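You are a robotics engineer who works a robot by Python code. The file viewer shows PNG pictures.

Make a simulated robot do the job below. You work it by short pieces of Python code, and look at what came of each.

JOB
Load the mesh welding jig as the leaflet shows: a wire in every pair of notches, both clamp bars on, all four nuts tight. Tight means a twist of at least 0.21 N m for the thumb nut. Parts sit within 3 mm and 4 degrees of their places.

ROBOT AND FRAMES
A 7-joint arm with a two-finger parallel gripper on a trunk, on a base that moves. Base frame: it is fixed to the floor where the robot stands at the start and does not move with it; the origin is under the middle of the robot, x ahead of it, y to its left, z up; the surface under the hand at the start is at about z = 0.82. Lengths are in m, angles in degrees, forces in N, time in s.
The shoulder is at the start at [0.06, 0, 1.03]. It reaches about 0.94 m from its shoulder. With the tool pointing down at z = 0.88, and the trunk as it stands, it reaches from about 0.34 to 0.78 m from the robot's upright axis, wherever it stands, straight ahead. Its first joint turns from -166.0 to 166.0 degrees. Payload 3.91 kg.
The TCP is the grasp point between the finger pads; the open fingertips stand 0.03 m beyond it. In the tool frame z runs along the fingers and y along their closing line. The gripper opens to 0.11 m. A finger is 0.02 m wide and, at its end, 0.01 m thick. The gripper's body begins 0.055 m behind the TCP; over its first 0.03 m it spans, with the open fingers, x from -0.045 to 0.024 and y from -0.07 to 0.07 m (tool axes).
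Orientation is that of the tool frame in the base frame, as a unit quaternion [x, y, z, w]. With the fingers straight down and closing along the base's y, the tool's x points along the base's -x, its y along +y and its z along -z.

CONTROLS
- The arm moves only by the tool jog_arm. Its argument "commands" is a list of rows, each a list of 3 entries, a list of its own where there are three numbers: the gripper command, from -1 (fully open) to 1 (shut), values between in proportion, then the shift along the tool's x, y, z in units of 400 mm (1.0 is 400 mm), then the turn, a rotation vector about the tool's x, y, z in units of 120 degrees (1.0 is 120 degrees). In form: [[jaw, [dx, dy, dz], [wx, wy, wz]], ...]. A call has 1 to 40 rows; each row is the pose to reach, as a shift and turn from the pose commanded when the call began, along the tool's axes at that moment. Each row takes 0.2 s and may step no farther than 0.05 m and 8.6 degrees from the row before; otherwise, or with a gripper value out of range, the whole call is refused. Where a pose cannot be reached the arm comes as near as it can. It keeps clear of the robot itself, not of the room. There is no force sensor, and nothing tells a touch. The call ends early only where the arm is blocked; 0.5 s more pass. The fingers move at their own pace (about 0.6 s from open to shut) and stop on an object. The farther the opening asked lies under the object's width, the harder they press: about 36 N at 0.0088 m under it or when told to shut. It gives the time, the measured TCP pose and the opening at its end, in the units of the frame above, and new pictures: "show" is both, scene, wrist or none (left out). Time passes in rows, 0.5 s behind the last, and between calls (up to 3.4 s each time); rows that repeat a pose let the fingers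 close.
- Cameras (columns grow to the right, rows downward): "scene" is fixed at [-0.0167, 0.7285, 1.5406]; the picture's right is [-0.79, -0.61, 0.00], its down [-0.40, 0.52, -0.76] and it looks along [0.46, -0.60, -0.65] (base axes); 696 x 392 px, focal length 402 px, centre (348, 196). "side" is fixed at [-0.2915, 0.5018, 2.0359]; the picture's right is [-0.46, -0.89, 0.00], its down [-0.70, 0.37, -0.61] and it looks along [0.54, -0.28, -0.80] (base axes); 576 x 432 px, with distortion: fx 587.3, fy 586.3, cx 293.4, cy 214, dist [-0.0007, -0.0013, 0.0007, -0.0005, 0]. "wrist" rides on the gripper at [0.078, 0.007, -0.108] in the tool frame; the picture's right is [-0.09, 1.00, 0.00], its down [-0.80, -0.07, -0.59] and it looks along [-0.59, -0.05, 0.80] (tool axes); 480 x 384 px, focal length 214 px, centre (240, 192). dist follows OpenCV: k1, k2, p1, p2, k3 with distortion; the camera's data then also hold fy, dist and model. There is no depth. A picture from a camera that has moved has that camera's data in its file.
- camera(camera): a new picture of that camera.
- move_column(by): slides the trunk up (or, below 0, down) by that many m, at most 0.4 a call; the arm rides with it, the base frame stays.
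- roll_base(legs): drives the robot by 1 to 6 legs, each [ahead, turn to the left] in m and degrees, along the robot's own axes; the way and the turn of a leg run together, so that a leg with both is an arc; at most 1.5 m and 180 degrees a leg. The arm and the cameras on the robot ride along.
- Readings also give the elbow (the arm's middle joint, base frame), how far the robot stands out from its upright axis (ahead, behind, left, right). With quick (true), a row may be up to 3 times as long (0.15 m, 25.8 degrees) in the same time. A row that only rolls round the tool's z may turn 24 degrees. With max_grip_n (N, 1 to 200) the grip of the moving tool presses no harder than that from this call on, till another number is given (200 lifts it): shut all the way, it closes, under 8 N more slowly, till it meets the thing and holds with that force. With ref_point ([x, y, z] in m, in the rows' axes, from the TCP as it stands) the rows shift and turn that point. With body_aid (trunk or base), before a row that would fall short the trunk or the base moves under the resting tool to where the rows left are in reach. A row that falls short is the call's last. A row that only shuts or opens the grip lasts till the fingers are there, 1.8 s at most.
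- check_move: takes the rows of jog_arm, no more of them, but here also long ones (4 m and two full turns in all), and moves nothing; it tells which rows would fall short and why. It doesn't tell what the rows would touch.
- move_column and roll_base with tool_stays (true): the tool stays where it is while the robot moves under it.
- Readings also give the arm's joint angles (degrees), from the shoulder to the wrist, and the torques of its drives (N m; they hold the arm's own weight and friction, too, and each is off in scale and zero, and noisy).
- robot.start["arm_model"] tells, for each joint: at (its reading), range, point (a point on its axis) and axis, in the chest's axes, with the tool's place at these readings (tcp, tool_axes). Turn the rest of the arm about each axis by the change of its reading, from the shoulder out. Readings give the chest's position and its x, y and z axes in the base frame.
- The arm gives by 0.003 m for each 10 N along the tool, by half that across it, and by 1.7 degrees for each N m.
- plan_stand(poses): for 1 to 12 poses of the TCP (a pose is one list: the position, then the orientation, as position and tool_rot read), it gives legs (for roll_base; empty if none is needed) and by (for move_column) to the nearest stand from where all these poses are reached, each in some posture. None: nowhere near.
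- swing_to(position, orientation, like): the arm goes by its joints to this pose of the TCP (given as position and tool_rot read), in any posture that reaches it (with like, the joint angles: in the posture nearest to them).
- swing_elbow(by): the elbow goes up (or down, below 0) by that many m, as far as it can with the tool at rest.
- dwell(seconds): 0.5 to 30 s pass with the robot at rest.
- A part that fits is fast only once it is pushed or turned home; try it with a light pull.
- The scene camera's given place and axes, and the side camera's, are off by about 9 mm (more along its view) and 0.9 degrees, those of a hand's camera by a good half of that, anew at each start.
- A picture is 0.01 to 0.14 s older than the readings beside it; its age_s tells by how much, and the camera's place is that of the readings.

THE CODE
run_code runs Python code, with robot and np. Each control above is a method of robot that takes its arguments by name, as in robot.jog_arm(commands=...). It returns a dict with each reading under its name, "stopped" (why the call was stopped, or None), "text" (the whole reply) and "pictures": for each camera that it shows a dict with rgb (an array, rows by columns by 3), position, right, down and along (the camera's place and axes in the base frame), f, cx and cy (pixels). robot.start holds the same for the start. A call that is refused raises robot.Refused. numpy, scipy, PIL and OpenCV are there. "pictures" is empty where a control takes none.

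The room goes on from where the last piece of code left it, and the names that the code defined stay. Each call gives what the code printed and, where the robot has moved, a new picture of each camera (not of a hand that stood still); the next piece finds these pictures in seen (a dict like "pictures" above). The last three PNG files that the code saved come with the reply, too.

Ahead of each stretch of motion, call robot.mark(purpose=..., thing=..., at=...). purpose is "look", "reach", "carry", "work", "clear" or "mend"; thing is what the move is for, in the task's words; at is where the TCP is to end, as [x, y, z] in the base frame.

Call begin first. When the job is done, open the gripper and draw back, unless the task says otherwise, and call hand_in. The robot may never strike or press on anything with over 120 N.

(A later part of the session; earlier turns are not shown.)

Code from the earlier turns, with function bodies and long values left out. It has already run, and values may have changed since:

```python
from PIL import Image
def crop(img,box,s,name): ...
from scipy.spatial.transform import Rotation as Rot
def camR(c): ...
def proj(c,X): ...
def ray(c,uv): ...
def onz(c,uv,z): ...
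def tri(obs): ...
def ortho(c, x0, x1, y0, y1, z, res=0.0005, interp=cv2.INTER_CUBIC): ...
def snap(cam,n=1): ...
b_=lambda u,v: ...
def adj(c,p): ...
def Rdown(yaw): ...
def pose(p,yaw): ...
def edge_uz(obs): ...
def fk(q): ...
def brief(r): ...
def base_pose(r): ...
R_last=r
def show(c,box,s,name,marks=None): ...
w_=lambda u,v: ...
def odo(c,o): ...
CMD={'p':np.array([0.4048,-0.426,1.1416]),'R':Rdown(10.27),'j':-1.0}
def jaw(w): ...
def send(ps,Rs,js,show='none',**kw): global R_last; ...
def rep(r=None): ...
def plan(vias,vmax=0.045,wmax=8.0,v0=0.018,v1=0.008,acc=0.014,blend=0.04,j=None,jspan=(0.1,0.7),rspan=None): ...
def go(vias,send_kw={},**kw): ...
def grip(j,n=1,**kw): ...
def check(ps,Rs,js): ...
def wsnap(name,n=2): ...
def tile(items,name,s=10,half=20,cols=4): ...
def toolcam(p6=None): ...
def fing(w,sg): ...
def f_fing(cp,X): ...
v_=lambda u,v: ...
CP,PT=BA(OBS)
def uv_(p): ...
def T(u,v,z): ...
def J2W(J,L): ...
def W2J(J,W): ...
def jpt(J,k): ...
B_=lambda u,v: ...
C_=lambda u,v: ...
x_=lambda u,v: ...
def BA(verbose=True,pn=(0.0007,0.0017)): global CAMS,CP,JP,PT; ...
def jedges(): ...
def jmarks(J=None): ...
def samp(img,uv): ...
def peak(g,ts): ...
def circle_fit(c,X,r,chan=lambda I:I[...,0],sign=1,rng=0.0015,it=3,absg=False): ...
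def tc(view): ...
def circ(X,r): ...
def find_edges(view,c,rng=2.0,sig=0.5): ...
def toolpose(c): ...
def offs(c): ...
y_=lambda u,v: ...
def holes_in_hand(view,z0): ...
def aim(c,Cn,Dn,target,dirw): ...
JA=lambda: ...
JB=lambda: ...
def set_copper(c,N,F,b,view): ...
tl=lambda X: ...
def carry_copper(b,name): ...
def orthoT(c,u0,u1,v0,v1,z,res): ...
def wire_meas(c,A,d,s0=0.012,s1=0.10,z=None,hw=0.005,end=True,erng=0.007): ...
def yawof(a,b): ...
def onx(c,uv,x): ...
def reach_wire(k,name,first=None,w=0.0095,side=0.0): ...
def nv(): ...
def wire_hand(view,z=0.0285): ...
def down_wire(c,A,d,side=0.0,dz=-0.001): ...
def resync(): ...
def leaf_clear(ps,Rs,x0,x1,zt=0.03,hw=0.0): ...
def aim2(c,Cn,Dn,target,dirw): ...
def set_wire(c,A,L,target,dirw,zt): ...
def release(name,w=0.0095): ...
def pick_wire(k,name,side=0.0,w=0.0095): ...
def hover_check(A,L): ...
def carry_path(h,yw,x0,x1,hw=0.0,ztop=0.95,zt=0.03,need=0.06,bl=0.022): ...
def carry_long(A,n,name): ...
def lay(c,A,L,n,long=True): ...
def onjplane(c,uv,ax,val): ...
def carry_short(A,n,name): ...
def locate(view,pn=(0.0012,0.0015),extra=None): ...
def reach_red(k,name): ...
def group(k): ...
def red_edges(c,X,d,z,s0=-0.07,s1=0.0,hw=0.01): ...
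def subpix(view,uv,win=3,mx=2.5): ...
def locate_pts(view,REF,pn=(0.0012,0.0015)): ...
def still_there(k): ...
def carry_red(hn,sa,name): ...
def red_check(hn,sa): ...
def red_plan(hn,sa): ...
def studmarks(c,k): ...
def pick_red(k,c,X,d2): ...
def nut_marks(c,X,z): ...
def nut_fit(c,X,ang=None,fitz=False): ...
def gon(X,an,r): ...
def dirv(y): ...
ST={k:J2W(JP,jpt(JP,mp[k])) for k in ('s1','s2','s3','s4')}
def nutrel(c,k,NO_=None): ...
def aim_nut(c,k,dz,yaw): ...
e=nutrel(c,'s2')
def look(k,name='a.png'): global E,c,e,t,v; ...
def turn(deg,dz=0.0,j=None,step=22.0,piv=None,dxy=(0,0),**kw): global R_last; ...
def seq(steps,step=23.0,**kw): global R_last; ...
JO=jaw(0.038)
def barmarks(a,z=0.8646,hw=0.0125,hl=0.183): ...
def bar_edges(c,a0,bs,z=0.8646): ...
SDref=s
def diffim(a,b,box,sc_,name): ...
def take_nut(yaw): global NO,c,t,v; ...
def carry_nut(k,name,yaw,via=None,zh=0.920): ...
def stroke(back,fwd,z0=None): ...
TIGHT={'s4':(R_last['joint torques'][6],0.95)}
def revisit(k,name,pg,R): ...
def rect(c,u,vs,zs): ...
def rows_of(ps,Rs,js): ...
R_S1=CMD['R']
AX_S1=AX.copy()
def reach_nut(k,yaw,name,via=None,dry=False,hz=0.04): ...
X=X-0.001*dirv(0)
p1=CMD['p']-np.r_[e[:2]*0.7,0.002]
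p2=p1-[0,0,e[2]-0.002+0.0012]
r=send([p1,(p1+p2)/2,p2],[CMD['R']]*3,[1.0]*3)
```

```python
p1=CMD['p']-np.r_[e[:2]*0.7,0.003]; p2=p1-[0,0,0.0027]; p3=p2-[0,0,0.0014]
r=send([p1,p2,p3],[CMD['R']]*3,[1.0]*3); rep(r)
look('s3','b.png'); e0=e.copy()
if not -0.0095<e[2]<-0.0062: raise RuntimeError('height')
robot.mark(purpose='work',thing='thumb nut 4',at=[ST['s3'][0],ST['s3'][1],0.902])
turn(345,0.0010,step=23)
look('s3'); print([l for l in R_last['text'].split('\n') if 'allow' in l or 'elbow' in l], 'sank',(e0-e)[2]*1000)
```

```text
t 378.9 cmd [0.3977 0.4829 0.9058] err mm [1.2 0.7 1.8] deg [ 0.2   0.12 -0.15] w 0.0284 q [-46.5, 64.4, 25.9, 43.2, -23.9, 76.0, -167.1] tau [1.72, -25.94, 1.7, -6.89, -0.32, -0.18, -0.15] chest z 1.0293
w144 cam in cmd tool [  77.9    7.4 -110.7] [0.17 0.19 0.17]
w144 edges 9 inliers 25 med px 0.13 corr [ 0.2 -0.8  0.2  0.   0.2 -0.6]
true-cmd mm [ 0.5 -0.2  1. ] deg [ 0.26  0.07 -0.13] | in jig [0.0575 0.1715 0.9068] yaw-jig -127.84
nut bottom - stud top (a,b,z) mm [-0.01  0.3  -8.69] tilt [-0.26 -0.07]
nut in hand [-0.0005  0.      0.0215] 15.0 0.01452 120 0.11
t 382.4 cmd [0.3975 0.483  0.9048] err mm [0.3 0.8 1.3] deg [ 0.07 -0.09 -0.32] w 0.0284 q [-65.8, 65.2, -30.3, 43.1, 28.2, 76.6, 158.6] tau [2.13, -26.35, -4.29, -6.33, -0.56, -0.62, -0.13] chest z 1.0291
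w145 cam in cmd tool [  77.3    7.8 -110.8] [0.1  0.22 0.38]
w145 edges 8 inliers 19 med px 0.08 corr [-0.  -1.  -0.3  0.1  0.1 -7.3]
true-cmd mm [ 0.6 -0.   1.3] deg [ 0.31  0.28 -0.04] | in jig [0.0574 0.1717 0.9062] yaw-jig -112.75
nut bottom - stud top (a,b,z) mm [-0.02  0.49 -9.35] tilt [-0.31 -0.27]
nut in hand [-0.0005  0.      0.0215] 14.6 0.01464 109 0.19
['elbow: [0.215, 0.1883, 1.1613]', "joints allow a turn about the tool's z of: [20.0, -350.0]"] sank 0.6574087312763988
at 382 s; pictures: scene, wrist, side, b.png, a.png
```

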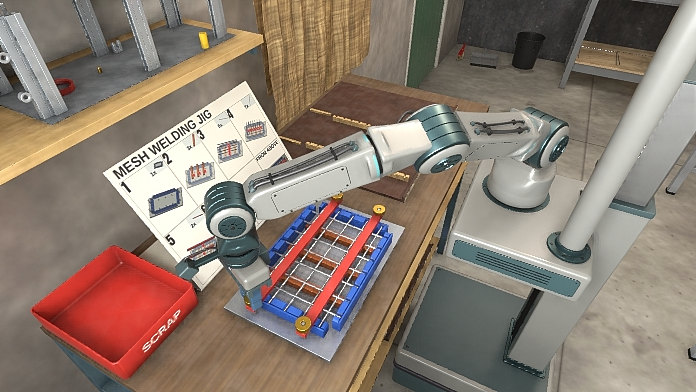

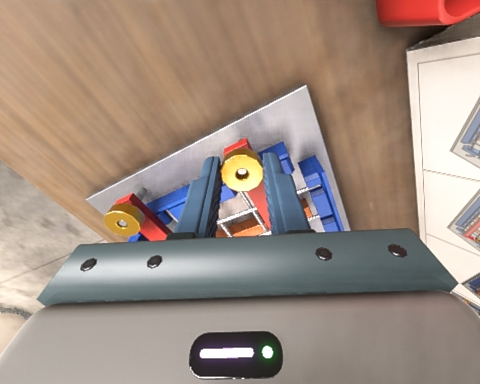

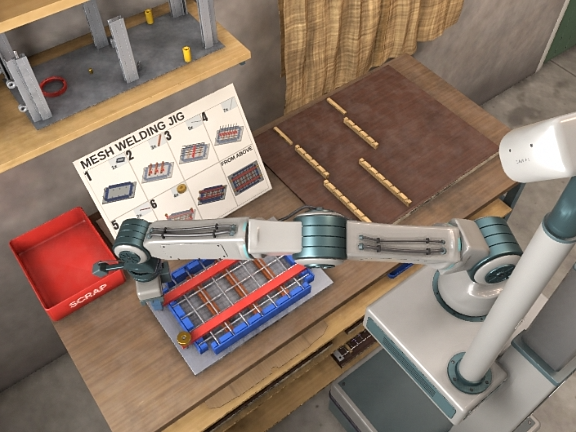

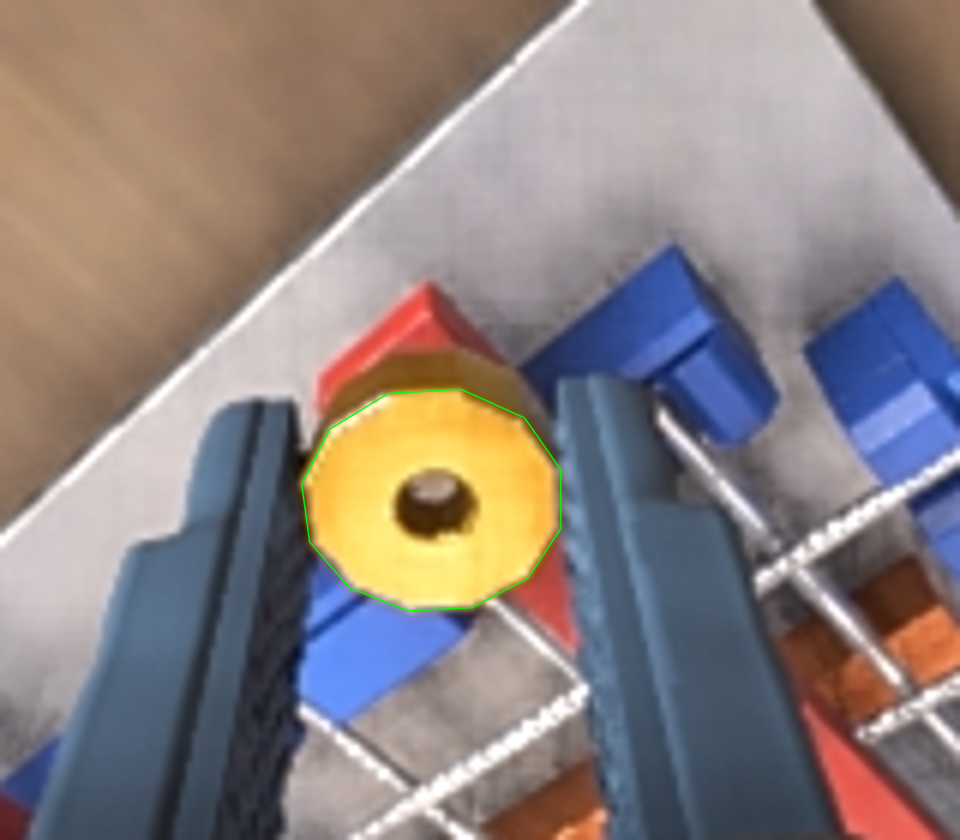

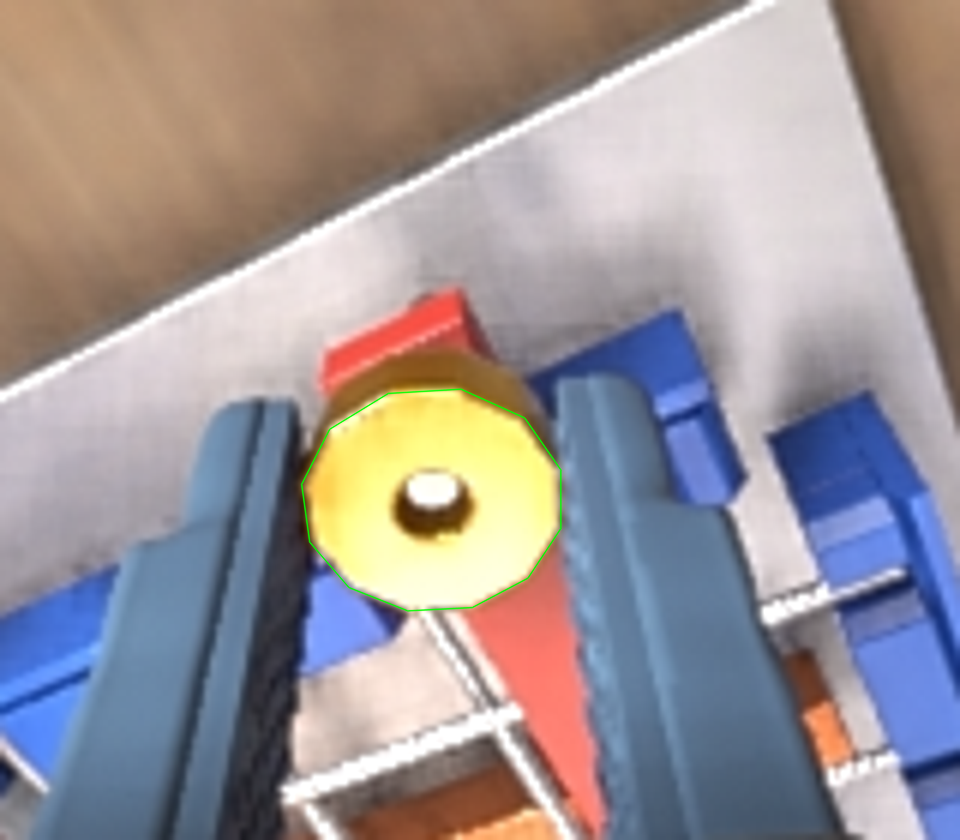

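```python
AX=ST['s3'][:2]-np.array([0.0006,-0.0001]); NO=np.array([0,0,0.0215])
stroke(330,330,0.9050); look('s3')
stroke(330,330); look('s3','b.png')
stroke(330,330); look('s3')
```

```text
t 390.3 cmd [0.3973 0.4821 0.9039] err mm [0.7 0.8 1.8] deg [ 0.16 -0.02 -0.07] w 0.0284 q [-66.3, 65.3, -31.1, 44.0, 29.1, 76.0, 157.7] tau [2.66, -25.67, -3.67, -6.08, -0.43, 0.16, -0.07] chest z 1.032
w146 cam in cmd tool [  77.7    8.5 -109.2] [ 0.21  0.28 -0.06]
w146 edges 7 inliers 17 med px 0.12 corr [-0.6 -0.3  0.1 -0.1  0.  -0.7]
true-cmd mm [ 0.9 -0.5 -0.1] deg [0.33 0.16 0.09] | in jig [0.0573 0.1704 0.9037] yaw-jig -112.62
nut bottom - stud top (a,b,z) mm [  0.18  -0.19 -11.29] tilt [-0.33 -0.16]
nut in hand [-0.0002  0.      0.0215] 14.7 0.01469 111 0.17
t 398.1 cmd [0.3973 0.4821 0.9027] err mm [ 0.4  1.2 -0.4] deg [ 0.16 -0.02 -0.07] w 0.0284 q [-66.2, 65.2, -30.9, 43.7, 28.7, 76.2, 158.2] tau [2.44, -25.22, -4.54, -5.41, -0.7, 0.44, -0.07] chest z 1.0286
w147 cam in cmd tool [  77.2    7.1 -109.5] [0.   0.37 0.26]
w147 edges 8 inliers 16 med px 0.17 corr [ 0.5 -1.1 -0.3  0.   0.3 -1.9]
true-cmd mm [ 0.9  0.1 -0.3] deg [ 0.38 -0.03 -0.16] | in jig [0.0573 0.171  0.9024] yaw-jig -112.87
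nut bottom - stud top (a,b,z) mm [  0.38   0.4  -12.56] tilt [-0.38  0.03]
nut in hand [-0.001   0.0001  0.0215] 15.4 0.01467 110 0.14
t 406.2 cmd [0.3973 0.4821 0.9016] err mm [ 0.3  0.4 -0.2] deg [ 0.18  0.14 -0.07] w 0.0284 q [-67.0, 65.8, -33.5, 44.0, 31.4, 76.4, 157.0] tau [1.37, -26.73, -4.58, -6.59, -0.16, -1.12, -0.06] chest z 1.0315
w148 cam in cmd tool [  77.     8.4 -109. ] [0.26 0.19 0.14]
w148 edges 9 inliers 18 med px 0.22 corr [-0.3 -0.7 -0.2 -0.   0.1 -3.7]
true-cmd mm [ 0.7 -0.8 -0.2] deg [0.28 0.33 0.03] | in jig [0.057  0.1701 0.9013] yaw-jig -112.68
nut bottom - stud top (a,b,z) mm [ -0.15  -0.46 -13.68] tilt [-0.28 -0.33]
nut in hand [0.0001 0.     0.0215] 14.5 0.01468 113 0.13
at 406 s; pictures: scene, wrist, side, b.png, a.png
```

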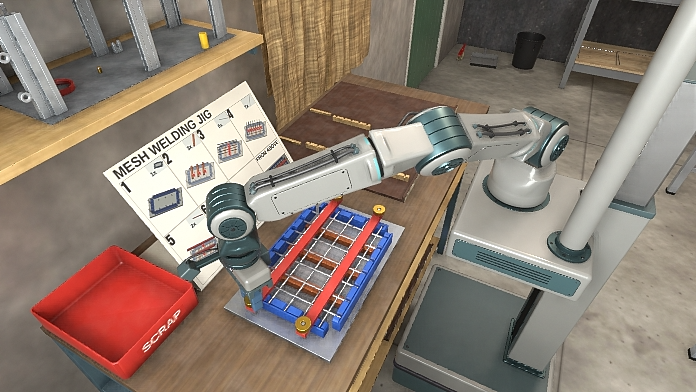

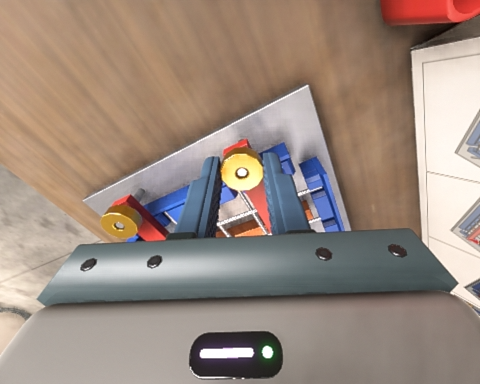

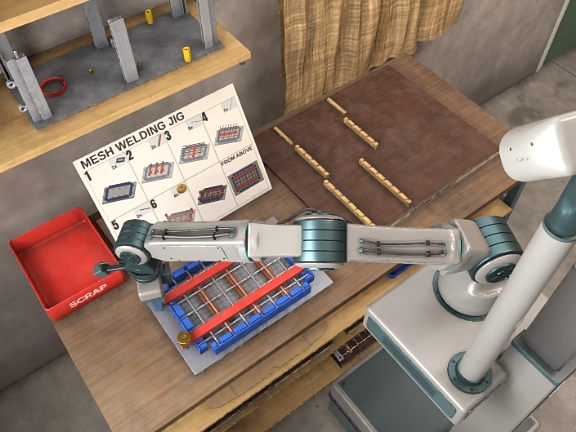

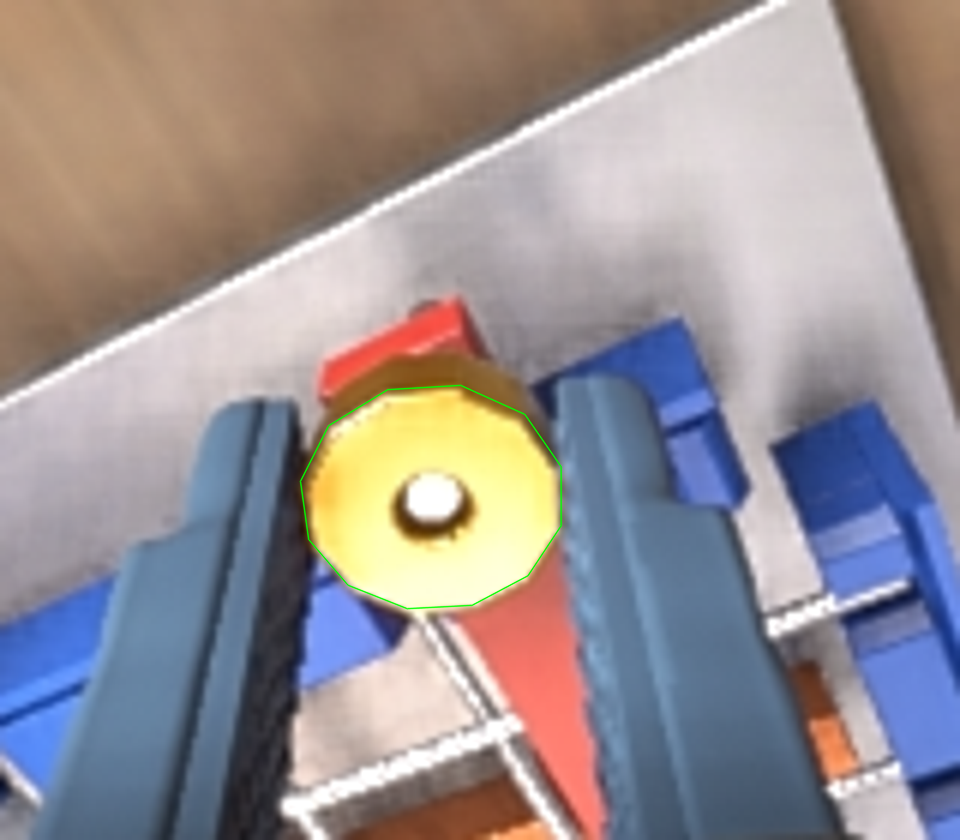

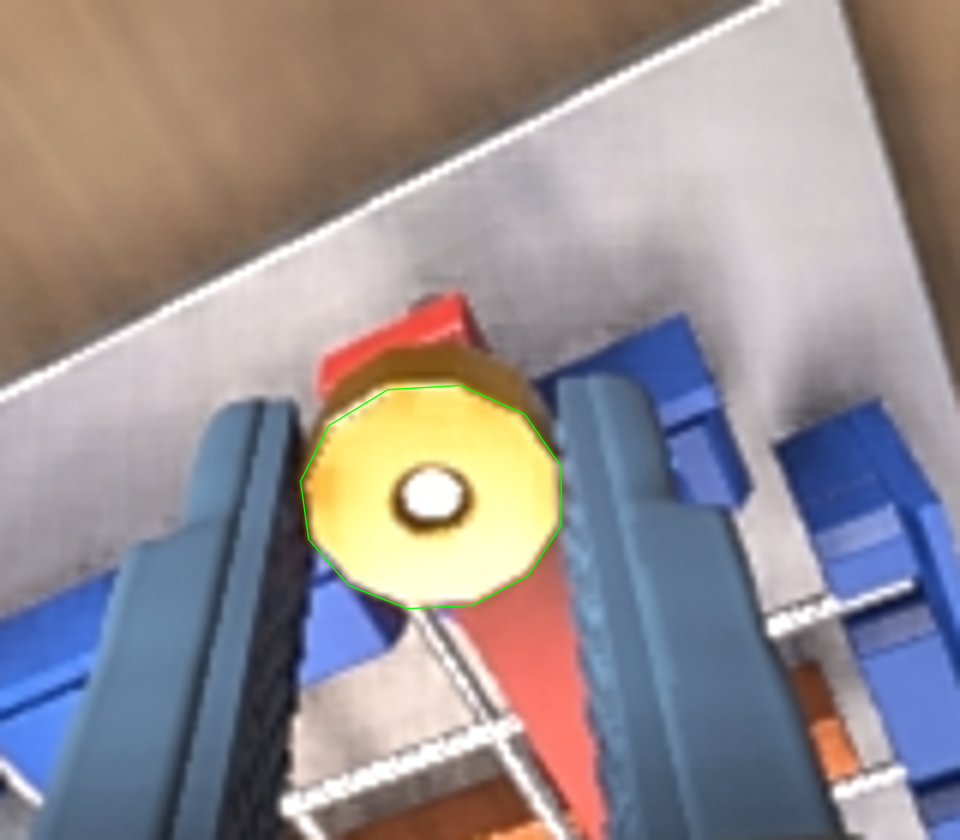

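```python
seq([('j',JO),('t',-270,np.r_[AX,0.9014]),('j',1.0),('t',115,np.r_[AX,0.9011]),('t',25,None,13)],max_grip_n=200); look('s3')
```

```text
t 411.7 cmd [0.3973 0.4821 0.9011] err mm [ 1.   0.1 -0.4] deg [-0.22 -0.05  0.29] w 0.0283 q [-59.3, 63.1, -10.4, 43.8, 9.6, 73.7, 34.7] tau [0.25, -26.14, -1.3, -7.42, 0.1, 0.17, 0.31] chest z 1.0305
w149 cam in cmd tool [  76.5    6.  -109.2] [ 0.19  0.08 -0.35]
w149 edges 20 inliers 72 med px 0.21 corr [-0.6 -1.5 -1.1  0.6  2.5 -1.1]
true-cmd mm [ 0.4 -0.4  0.3] deg [-0.14  0.04  0.49] | in jig [0.0568 0.1705 0.9014] yaw-jig 17.78
nut bottom - stud top (a,b,z) mm [ -0.29  -0.37 -13.61] tilt [ 0.14 -0.04]
nut in hand [0.0008 0.0003 0.0215] 14.2 0.01452 103 0.13
at 412 s; pictures: scene, wrist, side, a.png
```

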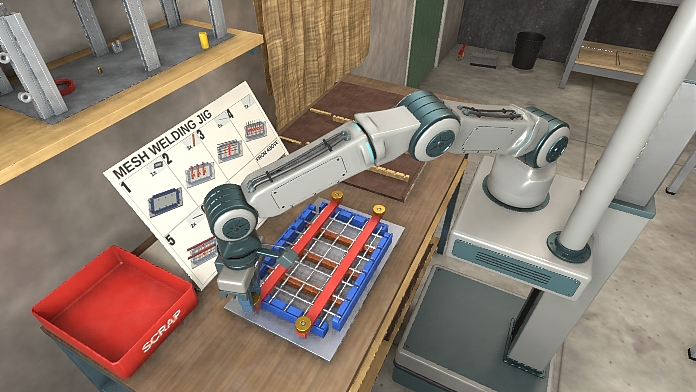

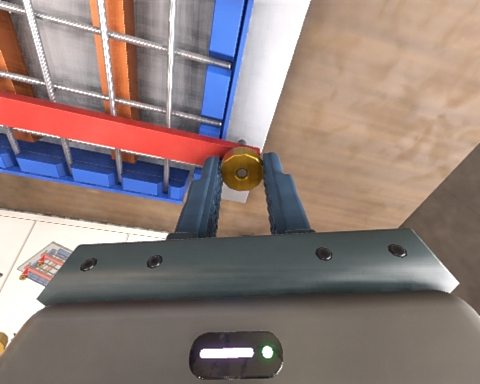

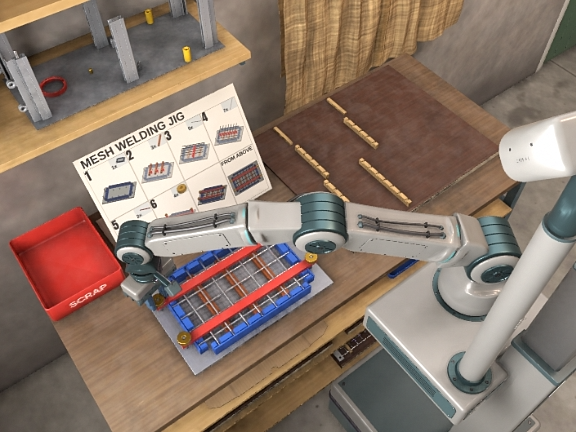

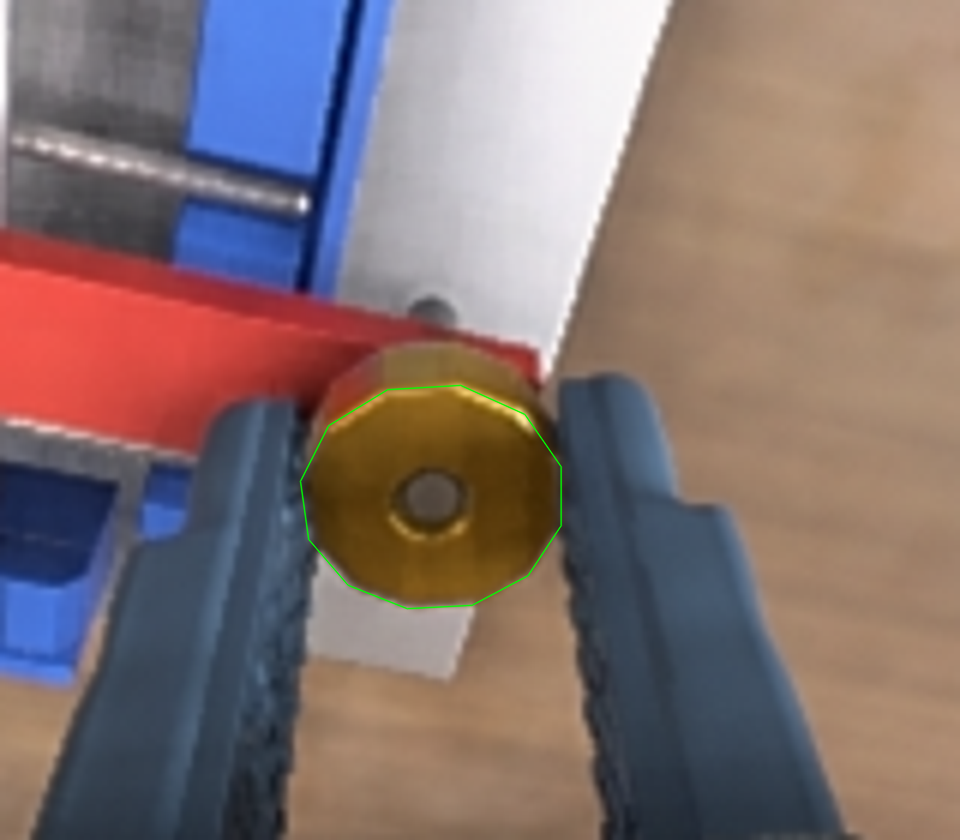

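```python
seq([('t',6,None,3)]); look('s3')
```

```text
t 412.5 cmd [0.3973 0.4821 0.9011] err mm [ 1.1  0.1 -0.4] deg [0.  0.  0.9] w 0.0287 q [-59.5, 63.2, -11.2, 43.7, 10.4, 73.9, 39.9] tau [1.29, -26.16, -1.77, -6.59, 0.05, -0.03, 0.33] chest z 1.0305
w150 cam in cmd tool [  76.4    5.4 -109.1] [ 0.22  0.19 -0.81]
w150 edges 22 inliers 75 med px 0.16 corr [-1.3 -0.9 -1.3  0.6  8.1 -5.4]
true-cmd mm [ 0.6 -0.4  0.5] deg [-0.1   0.18  1.33] | in jig [0.057  0.1705 0.9016] yaw-jig 12.62
nut bottom - stud top (a,b,z) mm [ -0.14  -0.38 -13.41] tilt [ 0.1  -0.18]
nut in hand [0.001  0.0002 0.0215] 11.3 0.0145 108 0.13
at 412 s; pictures: scene, wrist, side, a.png
```

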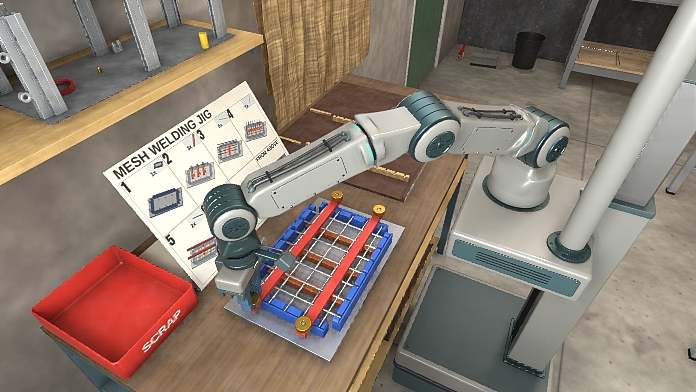

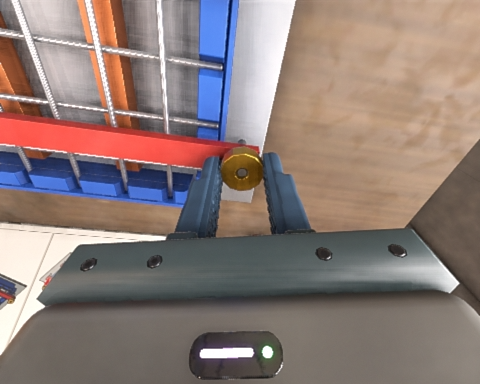

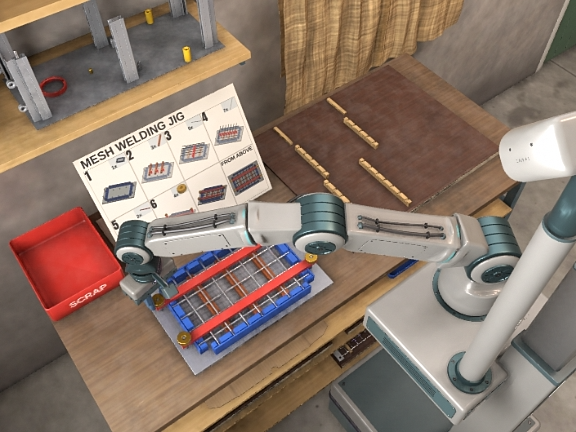

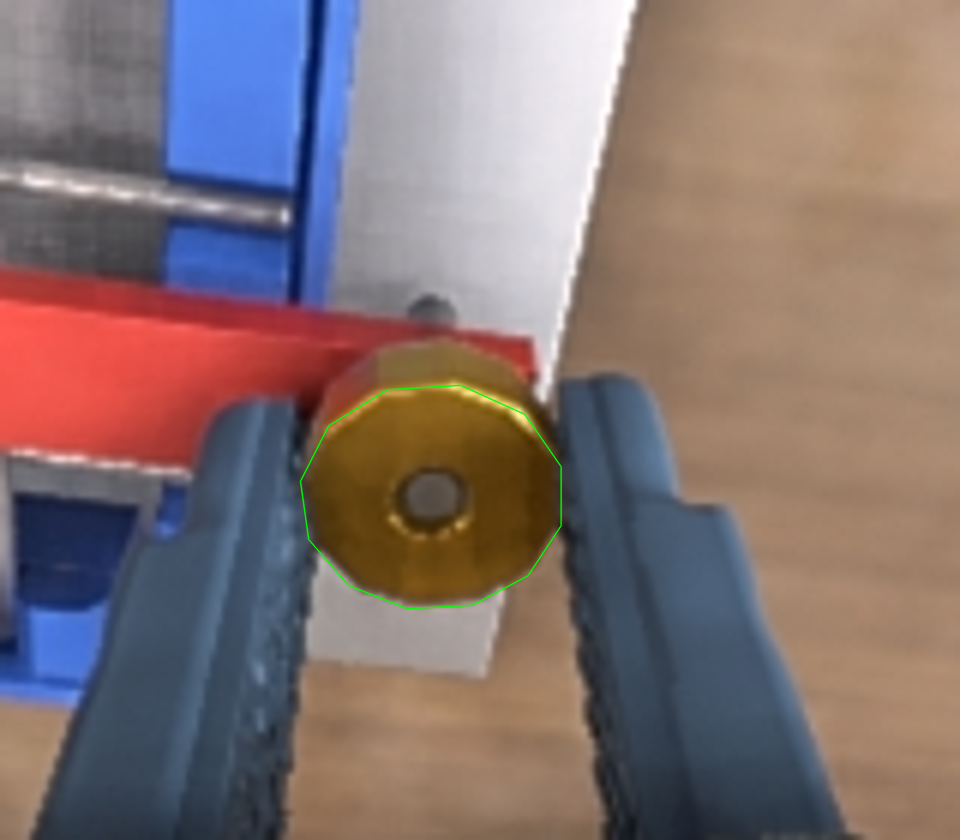

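```python
TIGHT['s3']=(0.33,0.9)
release('thumb nut 4',0.041)
Rg=R_S1*Rot.from_euler('z',-210,degrees=True); print(yawof([0,0],Rg.apply([-1,0,0])))
revisit('s1','thumb nut 3',np.r_[AX_S1,0.9010],Rg)
```

```text
t 413.0 cmd [0.3973 0.4821 0.9011] err mm [ 1.2  0.4 -0.6] deg [-0.11 -0.02 -0.13] w 0.0417 q [-59.6, 63.3, -11.4, 43.5, 10.5, 73.9, 40.9] tau [0.51, -26.34, -1.39, -7.36, 0.03, -0.01, -0.06] chest z 1.0305
111.00000000000001
t 416.4 cmd [0.4551 0.1457 0.901 ] err mm [-0.1  0.2 -0.1] deg [ 0.19 -0.13 -0.06] w 0.0417 q [-27.3, 26.9, 4.5, 113.5, -3.3, 39.5, -66.7] tau [0.38, -16.6, -0.19, -5.46, -0.17, -0.02, -0.05] chest z 1.0301
w151 cam in cmd tool [  78.7    8.6 -108.9] [0.35 0.04 0.06]
no edges
true-cmd mm [-1.2 -0.5  0.1] deg [ 0.09 -0.34 -0.06] | in jig [ 0.0554 -0.1706  0.9011] yaw-jig 101.23
nut bottom - stud top (a,b,z) mm [ -1.37   0.19 -13.93] tilt [-0.08  0.34]
nut in hand [ 0.0002 -0.0003  0.0215] 14.9 0.01503 98 0.14
at 416 s; pictures: scene, wrist, side, a.png
```

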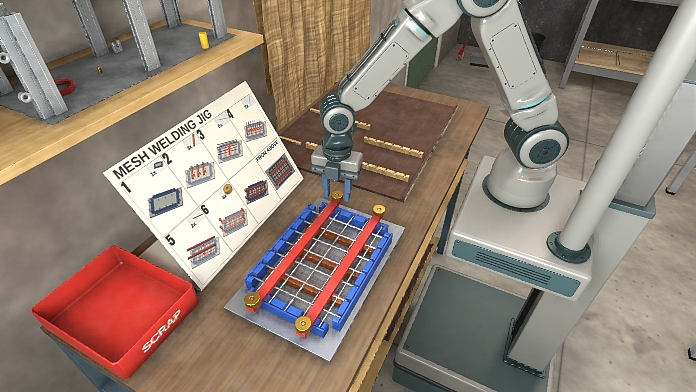

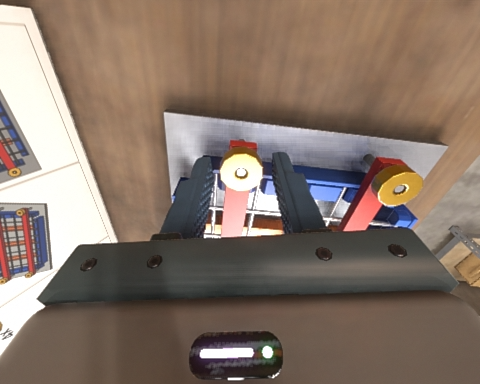

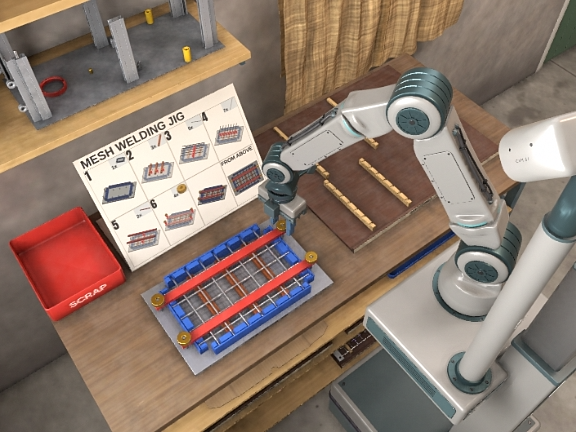

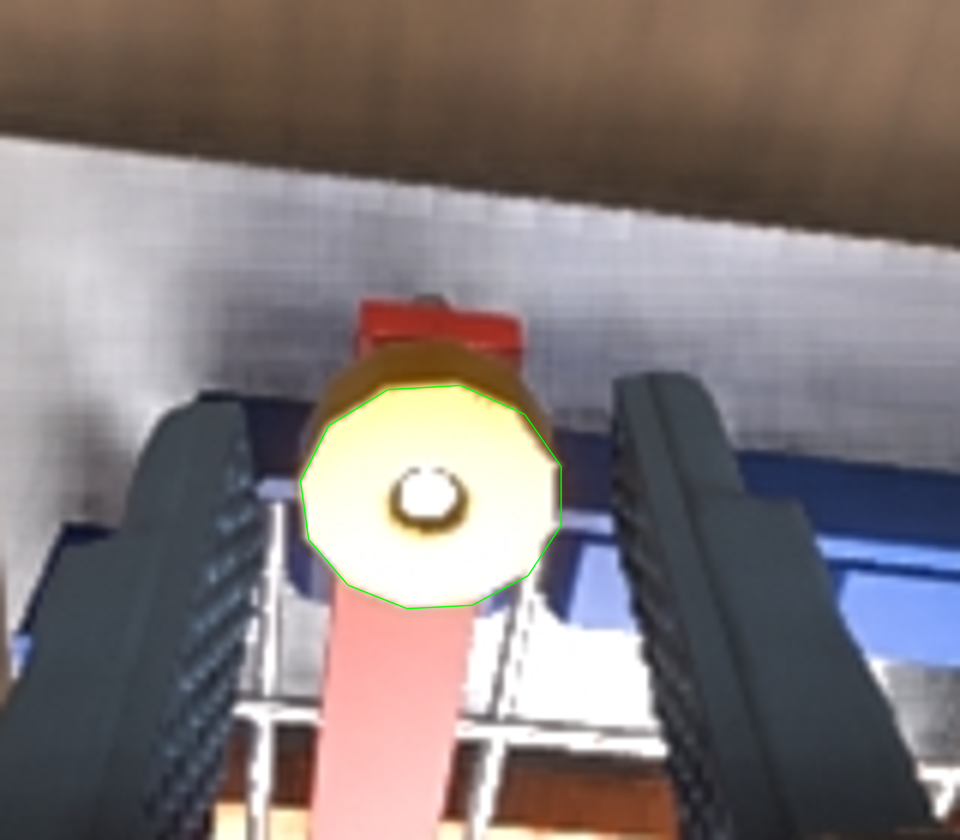

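```python
robot.mark(purpose='work',thing='thumb nut 3',at=CMD['p'].tolist())
seq([('j',1.0),('t',60,CMD['p']-[0,0,0.0002],20),('t',20,None,10)],max_grip_n=200); look('s1')
```

```text
t 418.2 cmd [0.4551 0.1457 0.9008] err mm [0.8 0.4 1.8] deg [-0.16 -0.28  0.8 ] w 0.0282 q [-43.8, 27.7, -15.5, 113.1, 10.5, 40.4, 0.5] tau [0.12, -15.92, -0.31, -5.12, 0.84, 0.13, 0.39] chest z 1.03
w152 cam in cmd tool [  77.6    5.  -109.5] [ 0.41  0.02 -0.6 ]
w152 edges 17 inliers 55 med px 0.1 corr [ 1.  -0.4 -1.1  0.2 -0.3 -0.5]
true-cmd mm [ 0.4 -0.3  1.3] deg [-0.4  -0.2   0.61] | in jig [ 0.0571 -0.1707  0.9021] yaw-jig 21.9
nut bottom - stud top (a,b,z) mm [  0.14  -0.18 -12.91] tilt [0.4 0.2]
nut in hand [0.0012 0.0002 0.0215] 12.5 0.01471 119 0.15
at 418 s; pictures: scene, wrist, side, a.png
```

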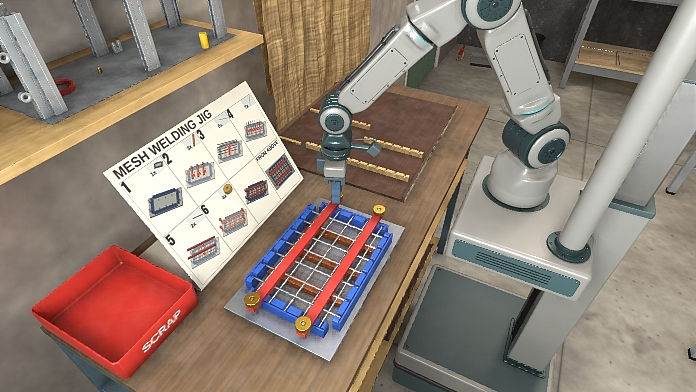

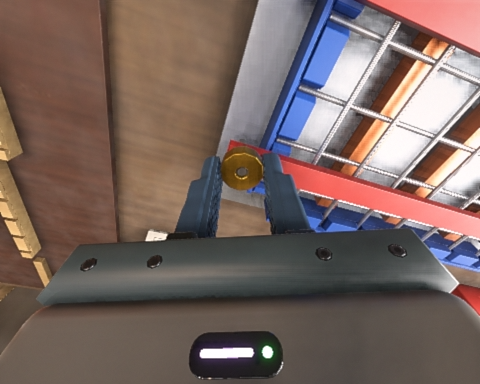

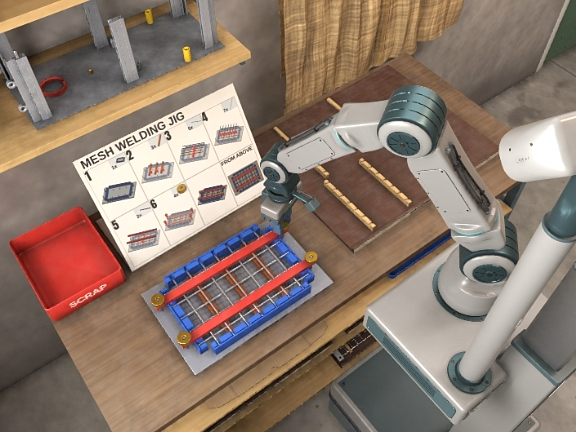

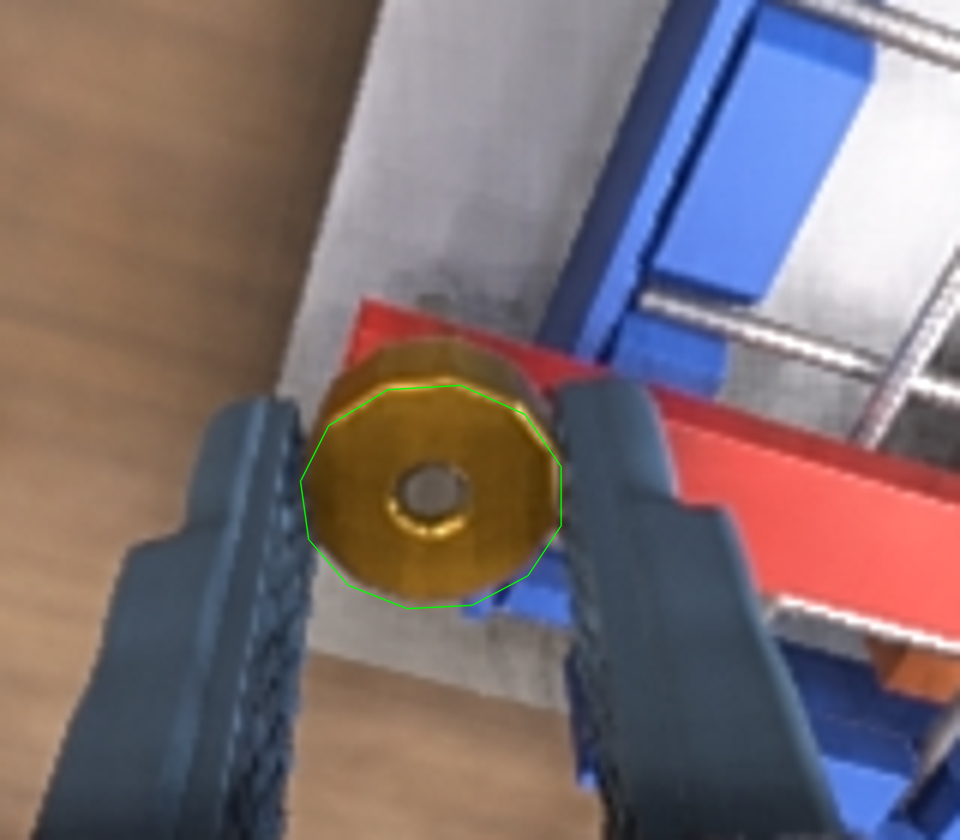

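```python
TIGHT['s1']=(0.39,0.8)
pe=T(0.43,0.10,1.03)
robot.mark(purpose='clear',thing='thumb nut 3',at=list(map(float,pe)))
grip(jaw(0.041))
go([(np.r_[CMD['p'][:2],0.97],CMD['R'],0.03),(pe,Rdown(10))],j=-1.0,jspan=(0.6,1))
v=nv(); wsnap(v,4); c,E=locate(v); offs(c)
sc=adj(snap('scene',4),CP['scene']); sd=adj(snap('side',4),CP['side'])
show(c,(130,0,480,240),4,'a.png')
show(sc,(215,175,415,370),5.5,'b.png')
diffim(SDref,sd,(135,210,335,380),2.6,'c.png')
```

```text
t 418.9 cmd [0.4551 0.1457 0.9008] err mm [-0.6  1.6  1.6] deg [ 0.03 -0.11 -0.04] w 0.0411 q [-43.8, 27.8, -15.5, 113.1, 10.9, 40.4, 1.0] tau [0.84, -15.53, -1.63, -5.28, -0.15, -0.04, -0.07] chest z 1.03
t 420.5 cmd [0.4061 0.1731 1.03  ] err mm [ 0.1 -1.7  1.3] deg [ 0.25 -0.21 -0.02] w 0.1101 q [-54.6, 14.1, -19.6, 108.8, 5.6, 57.7, 32.8] tau [1.26, -13.52, -0.79, -6.53, 0.03, -0.15, -0.14] chest z 1.03
w153 cam in cmd tool [  78.7    4.9 -109.5] [-0.13 -0.03 -0.01]
w153 edges 32 inliers 76 med px 0.11 corr [-0.2 -0.2 -0.6 -0.2 -1.   0.4]
true-cmd mm [-0.2 -1.8  1.1] deg [ 0.1  -0.02 -0.04] | in jig [ 0.0125 -0.1368  1.0311] yaw-jig 0.25
at 421 s; pictures: scene, wrist, side, a.png, b.png, c.png
```

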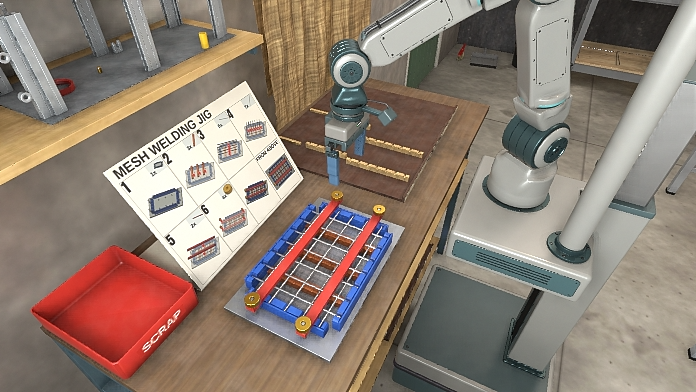

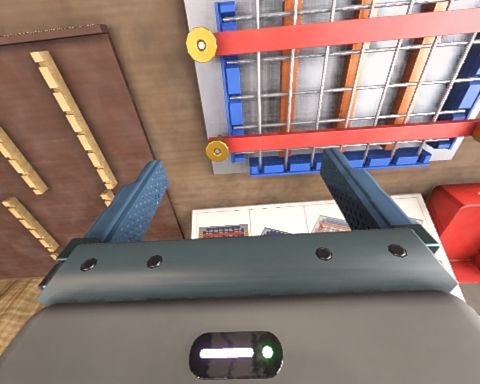

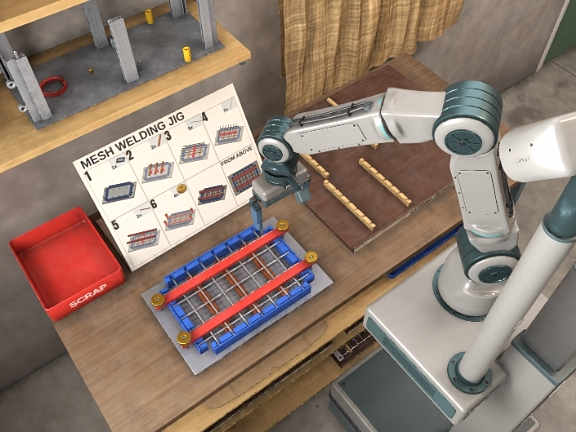

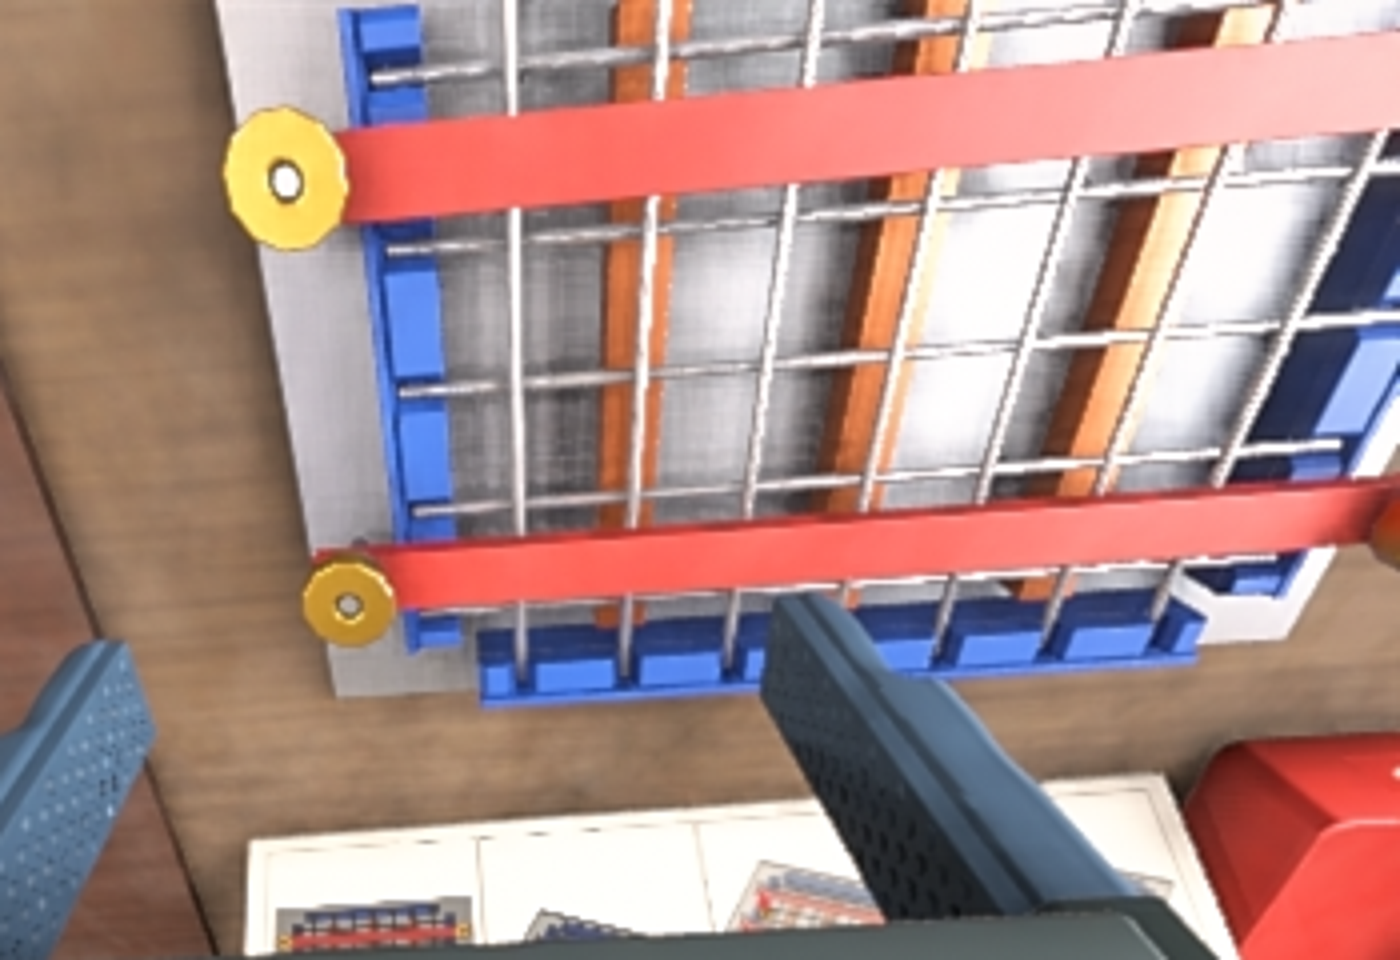

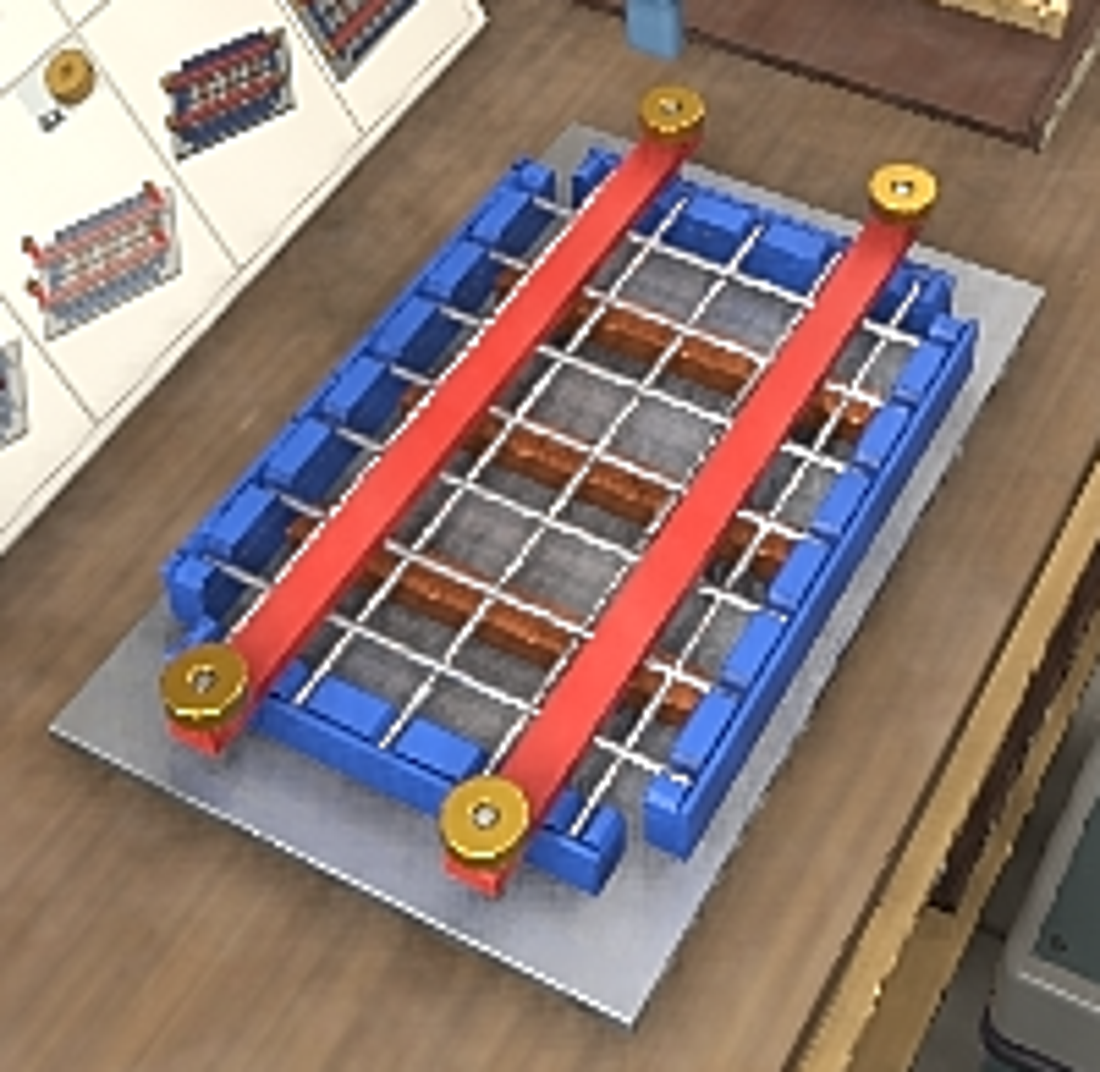

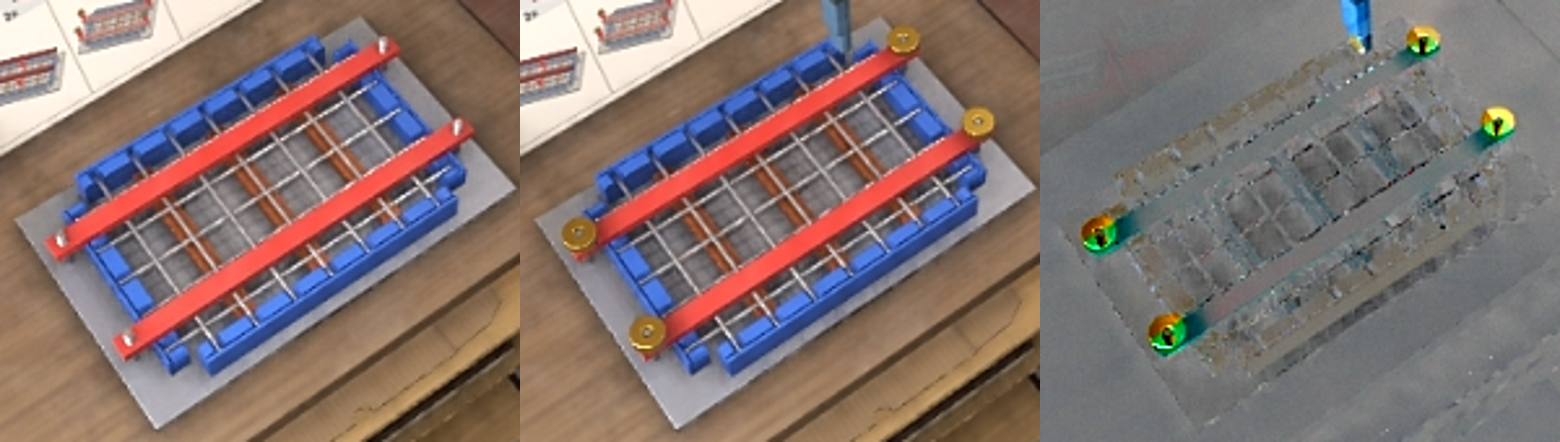

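```python
def wang(vv,k):
    cc=locate(vv)[0]; o=nut_fit(cc,np.r_[ST[k][:2],0.8795]); print('   ',vv,k,'angle',round(o[1],1),'off mm',((o[0]-ST[k])*1000).round(1),'r',round(o[2],4),o[3],round(o[4],2))
for vv,k in [('w128','s2'),('w138','s2'),('w153','s2'),('w124','s4'),('w145','s4'),('w148','s4'),('w152','s1'),('w153','s1')]:
    try: wang(vv,k)
    except Exception as ex: print(vv,k,ex)
p0=robot.start['pictures']
for cam,now,nm in (('scene',sc,'a.png'),('side',sd,'b.png')):
    if cam in p0:
        A=p0[cam]['rgb'].astype(float); B=now['rgb'].astype(float); d=np.clip(128+(B*A.mean()/B.mean()-A)*1.5,0,255).astype(np.uint8)
        Image.fromarray(d).resize((d.shape[1]*2,d.shape[0]*2),Image.BICUBIC).save(nm)
```

```text
w128 edges 12 inliers 38 med px 0.17 corr [ 0.9  0.1 -0.4 -2.   0.6 -0.6]
    w128 s2 angle 27.2 off mm [-0.7 -0.   1.5] r 0.0146 117 0.1
w138 edges 15 inliers 43 med px 0.06 corr [-0.9 -2.3 -2.8  0.2 -0.   0.3]
    w138 s2 angle 29.1 off mm [0.3 0.2 1.5] r 0.0149 78 0.15
w153 edges 32 inliers 76 med px 0.11 corr [-0.2 -0.2 -0.6 -0.2 -1.   0.4]
    w153 s2 angle 27.7 off mm [ 0.3 -0.5  1.5] r 0.0146 120 0.19
w124 edges 16 inliers 45 med px 0.16 corr [-0.4  0.2  0.4 -1.1  0.6 -0.4]
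    w124 s4 angle 17.5 off mm [-0.1 -0.2  1.5] r 0.0147 119 0.2
w145 edges 8 inliers 19 med px 0.08 corr [-0.  -1.  -0.3  0.1  0.1 -7.3]
    w145 s4 angle 21.8 off mm [-0.2 -0.1  1.5] r 0.0151 68 0.14
w148 edges 9 inliers 18 med px 0.22 corr [-0.3 -0.7 -0.2 -0.   0.1 -3.7]
    w148 s4 angle 20.1 off mm [0.9 0.2 1.5] r 0.0149 63 0.09
w152 edges 17 inliers 55 med px 0.1 corr [ 1.  -0.4 -1.1  0.2 -0.3 -0.5]
    w152 s1 angle 19.1 off mm [-0.4 -0.1  1.5] r 0.0148 119 0.16
w153 edges 32 inliers 76 med px 0.11 corr [-0.2 -0.2 -0.6 -0.2 -1.   0.4]
    w153 s1 angle 19.2 off mm [-0.5 -0.4  1.5] r 0.0147 114 0.17
at 421 s; pictures: a.png, b.png
```

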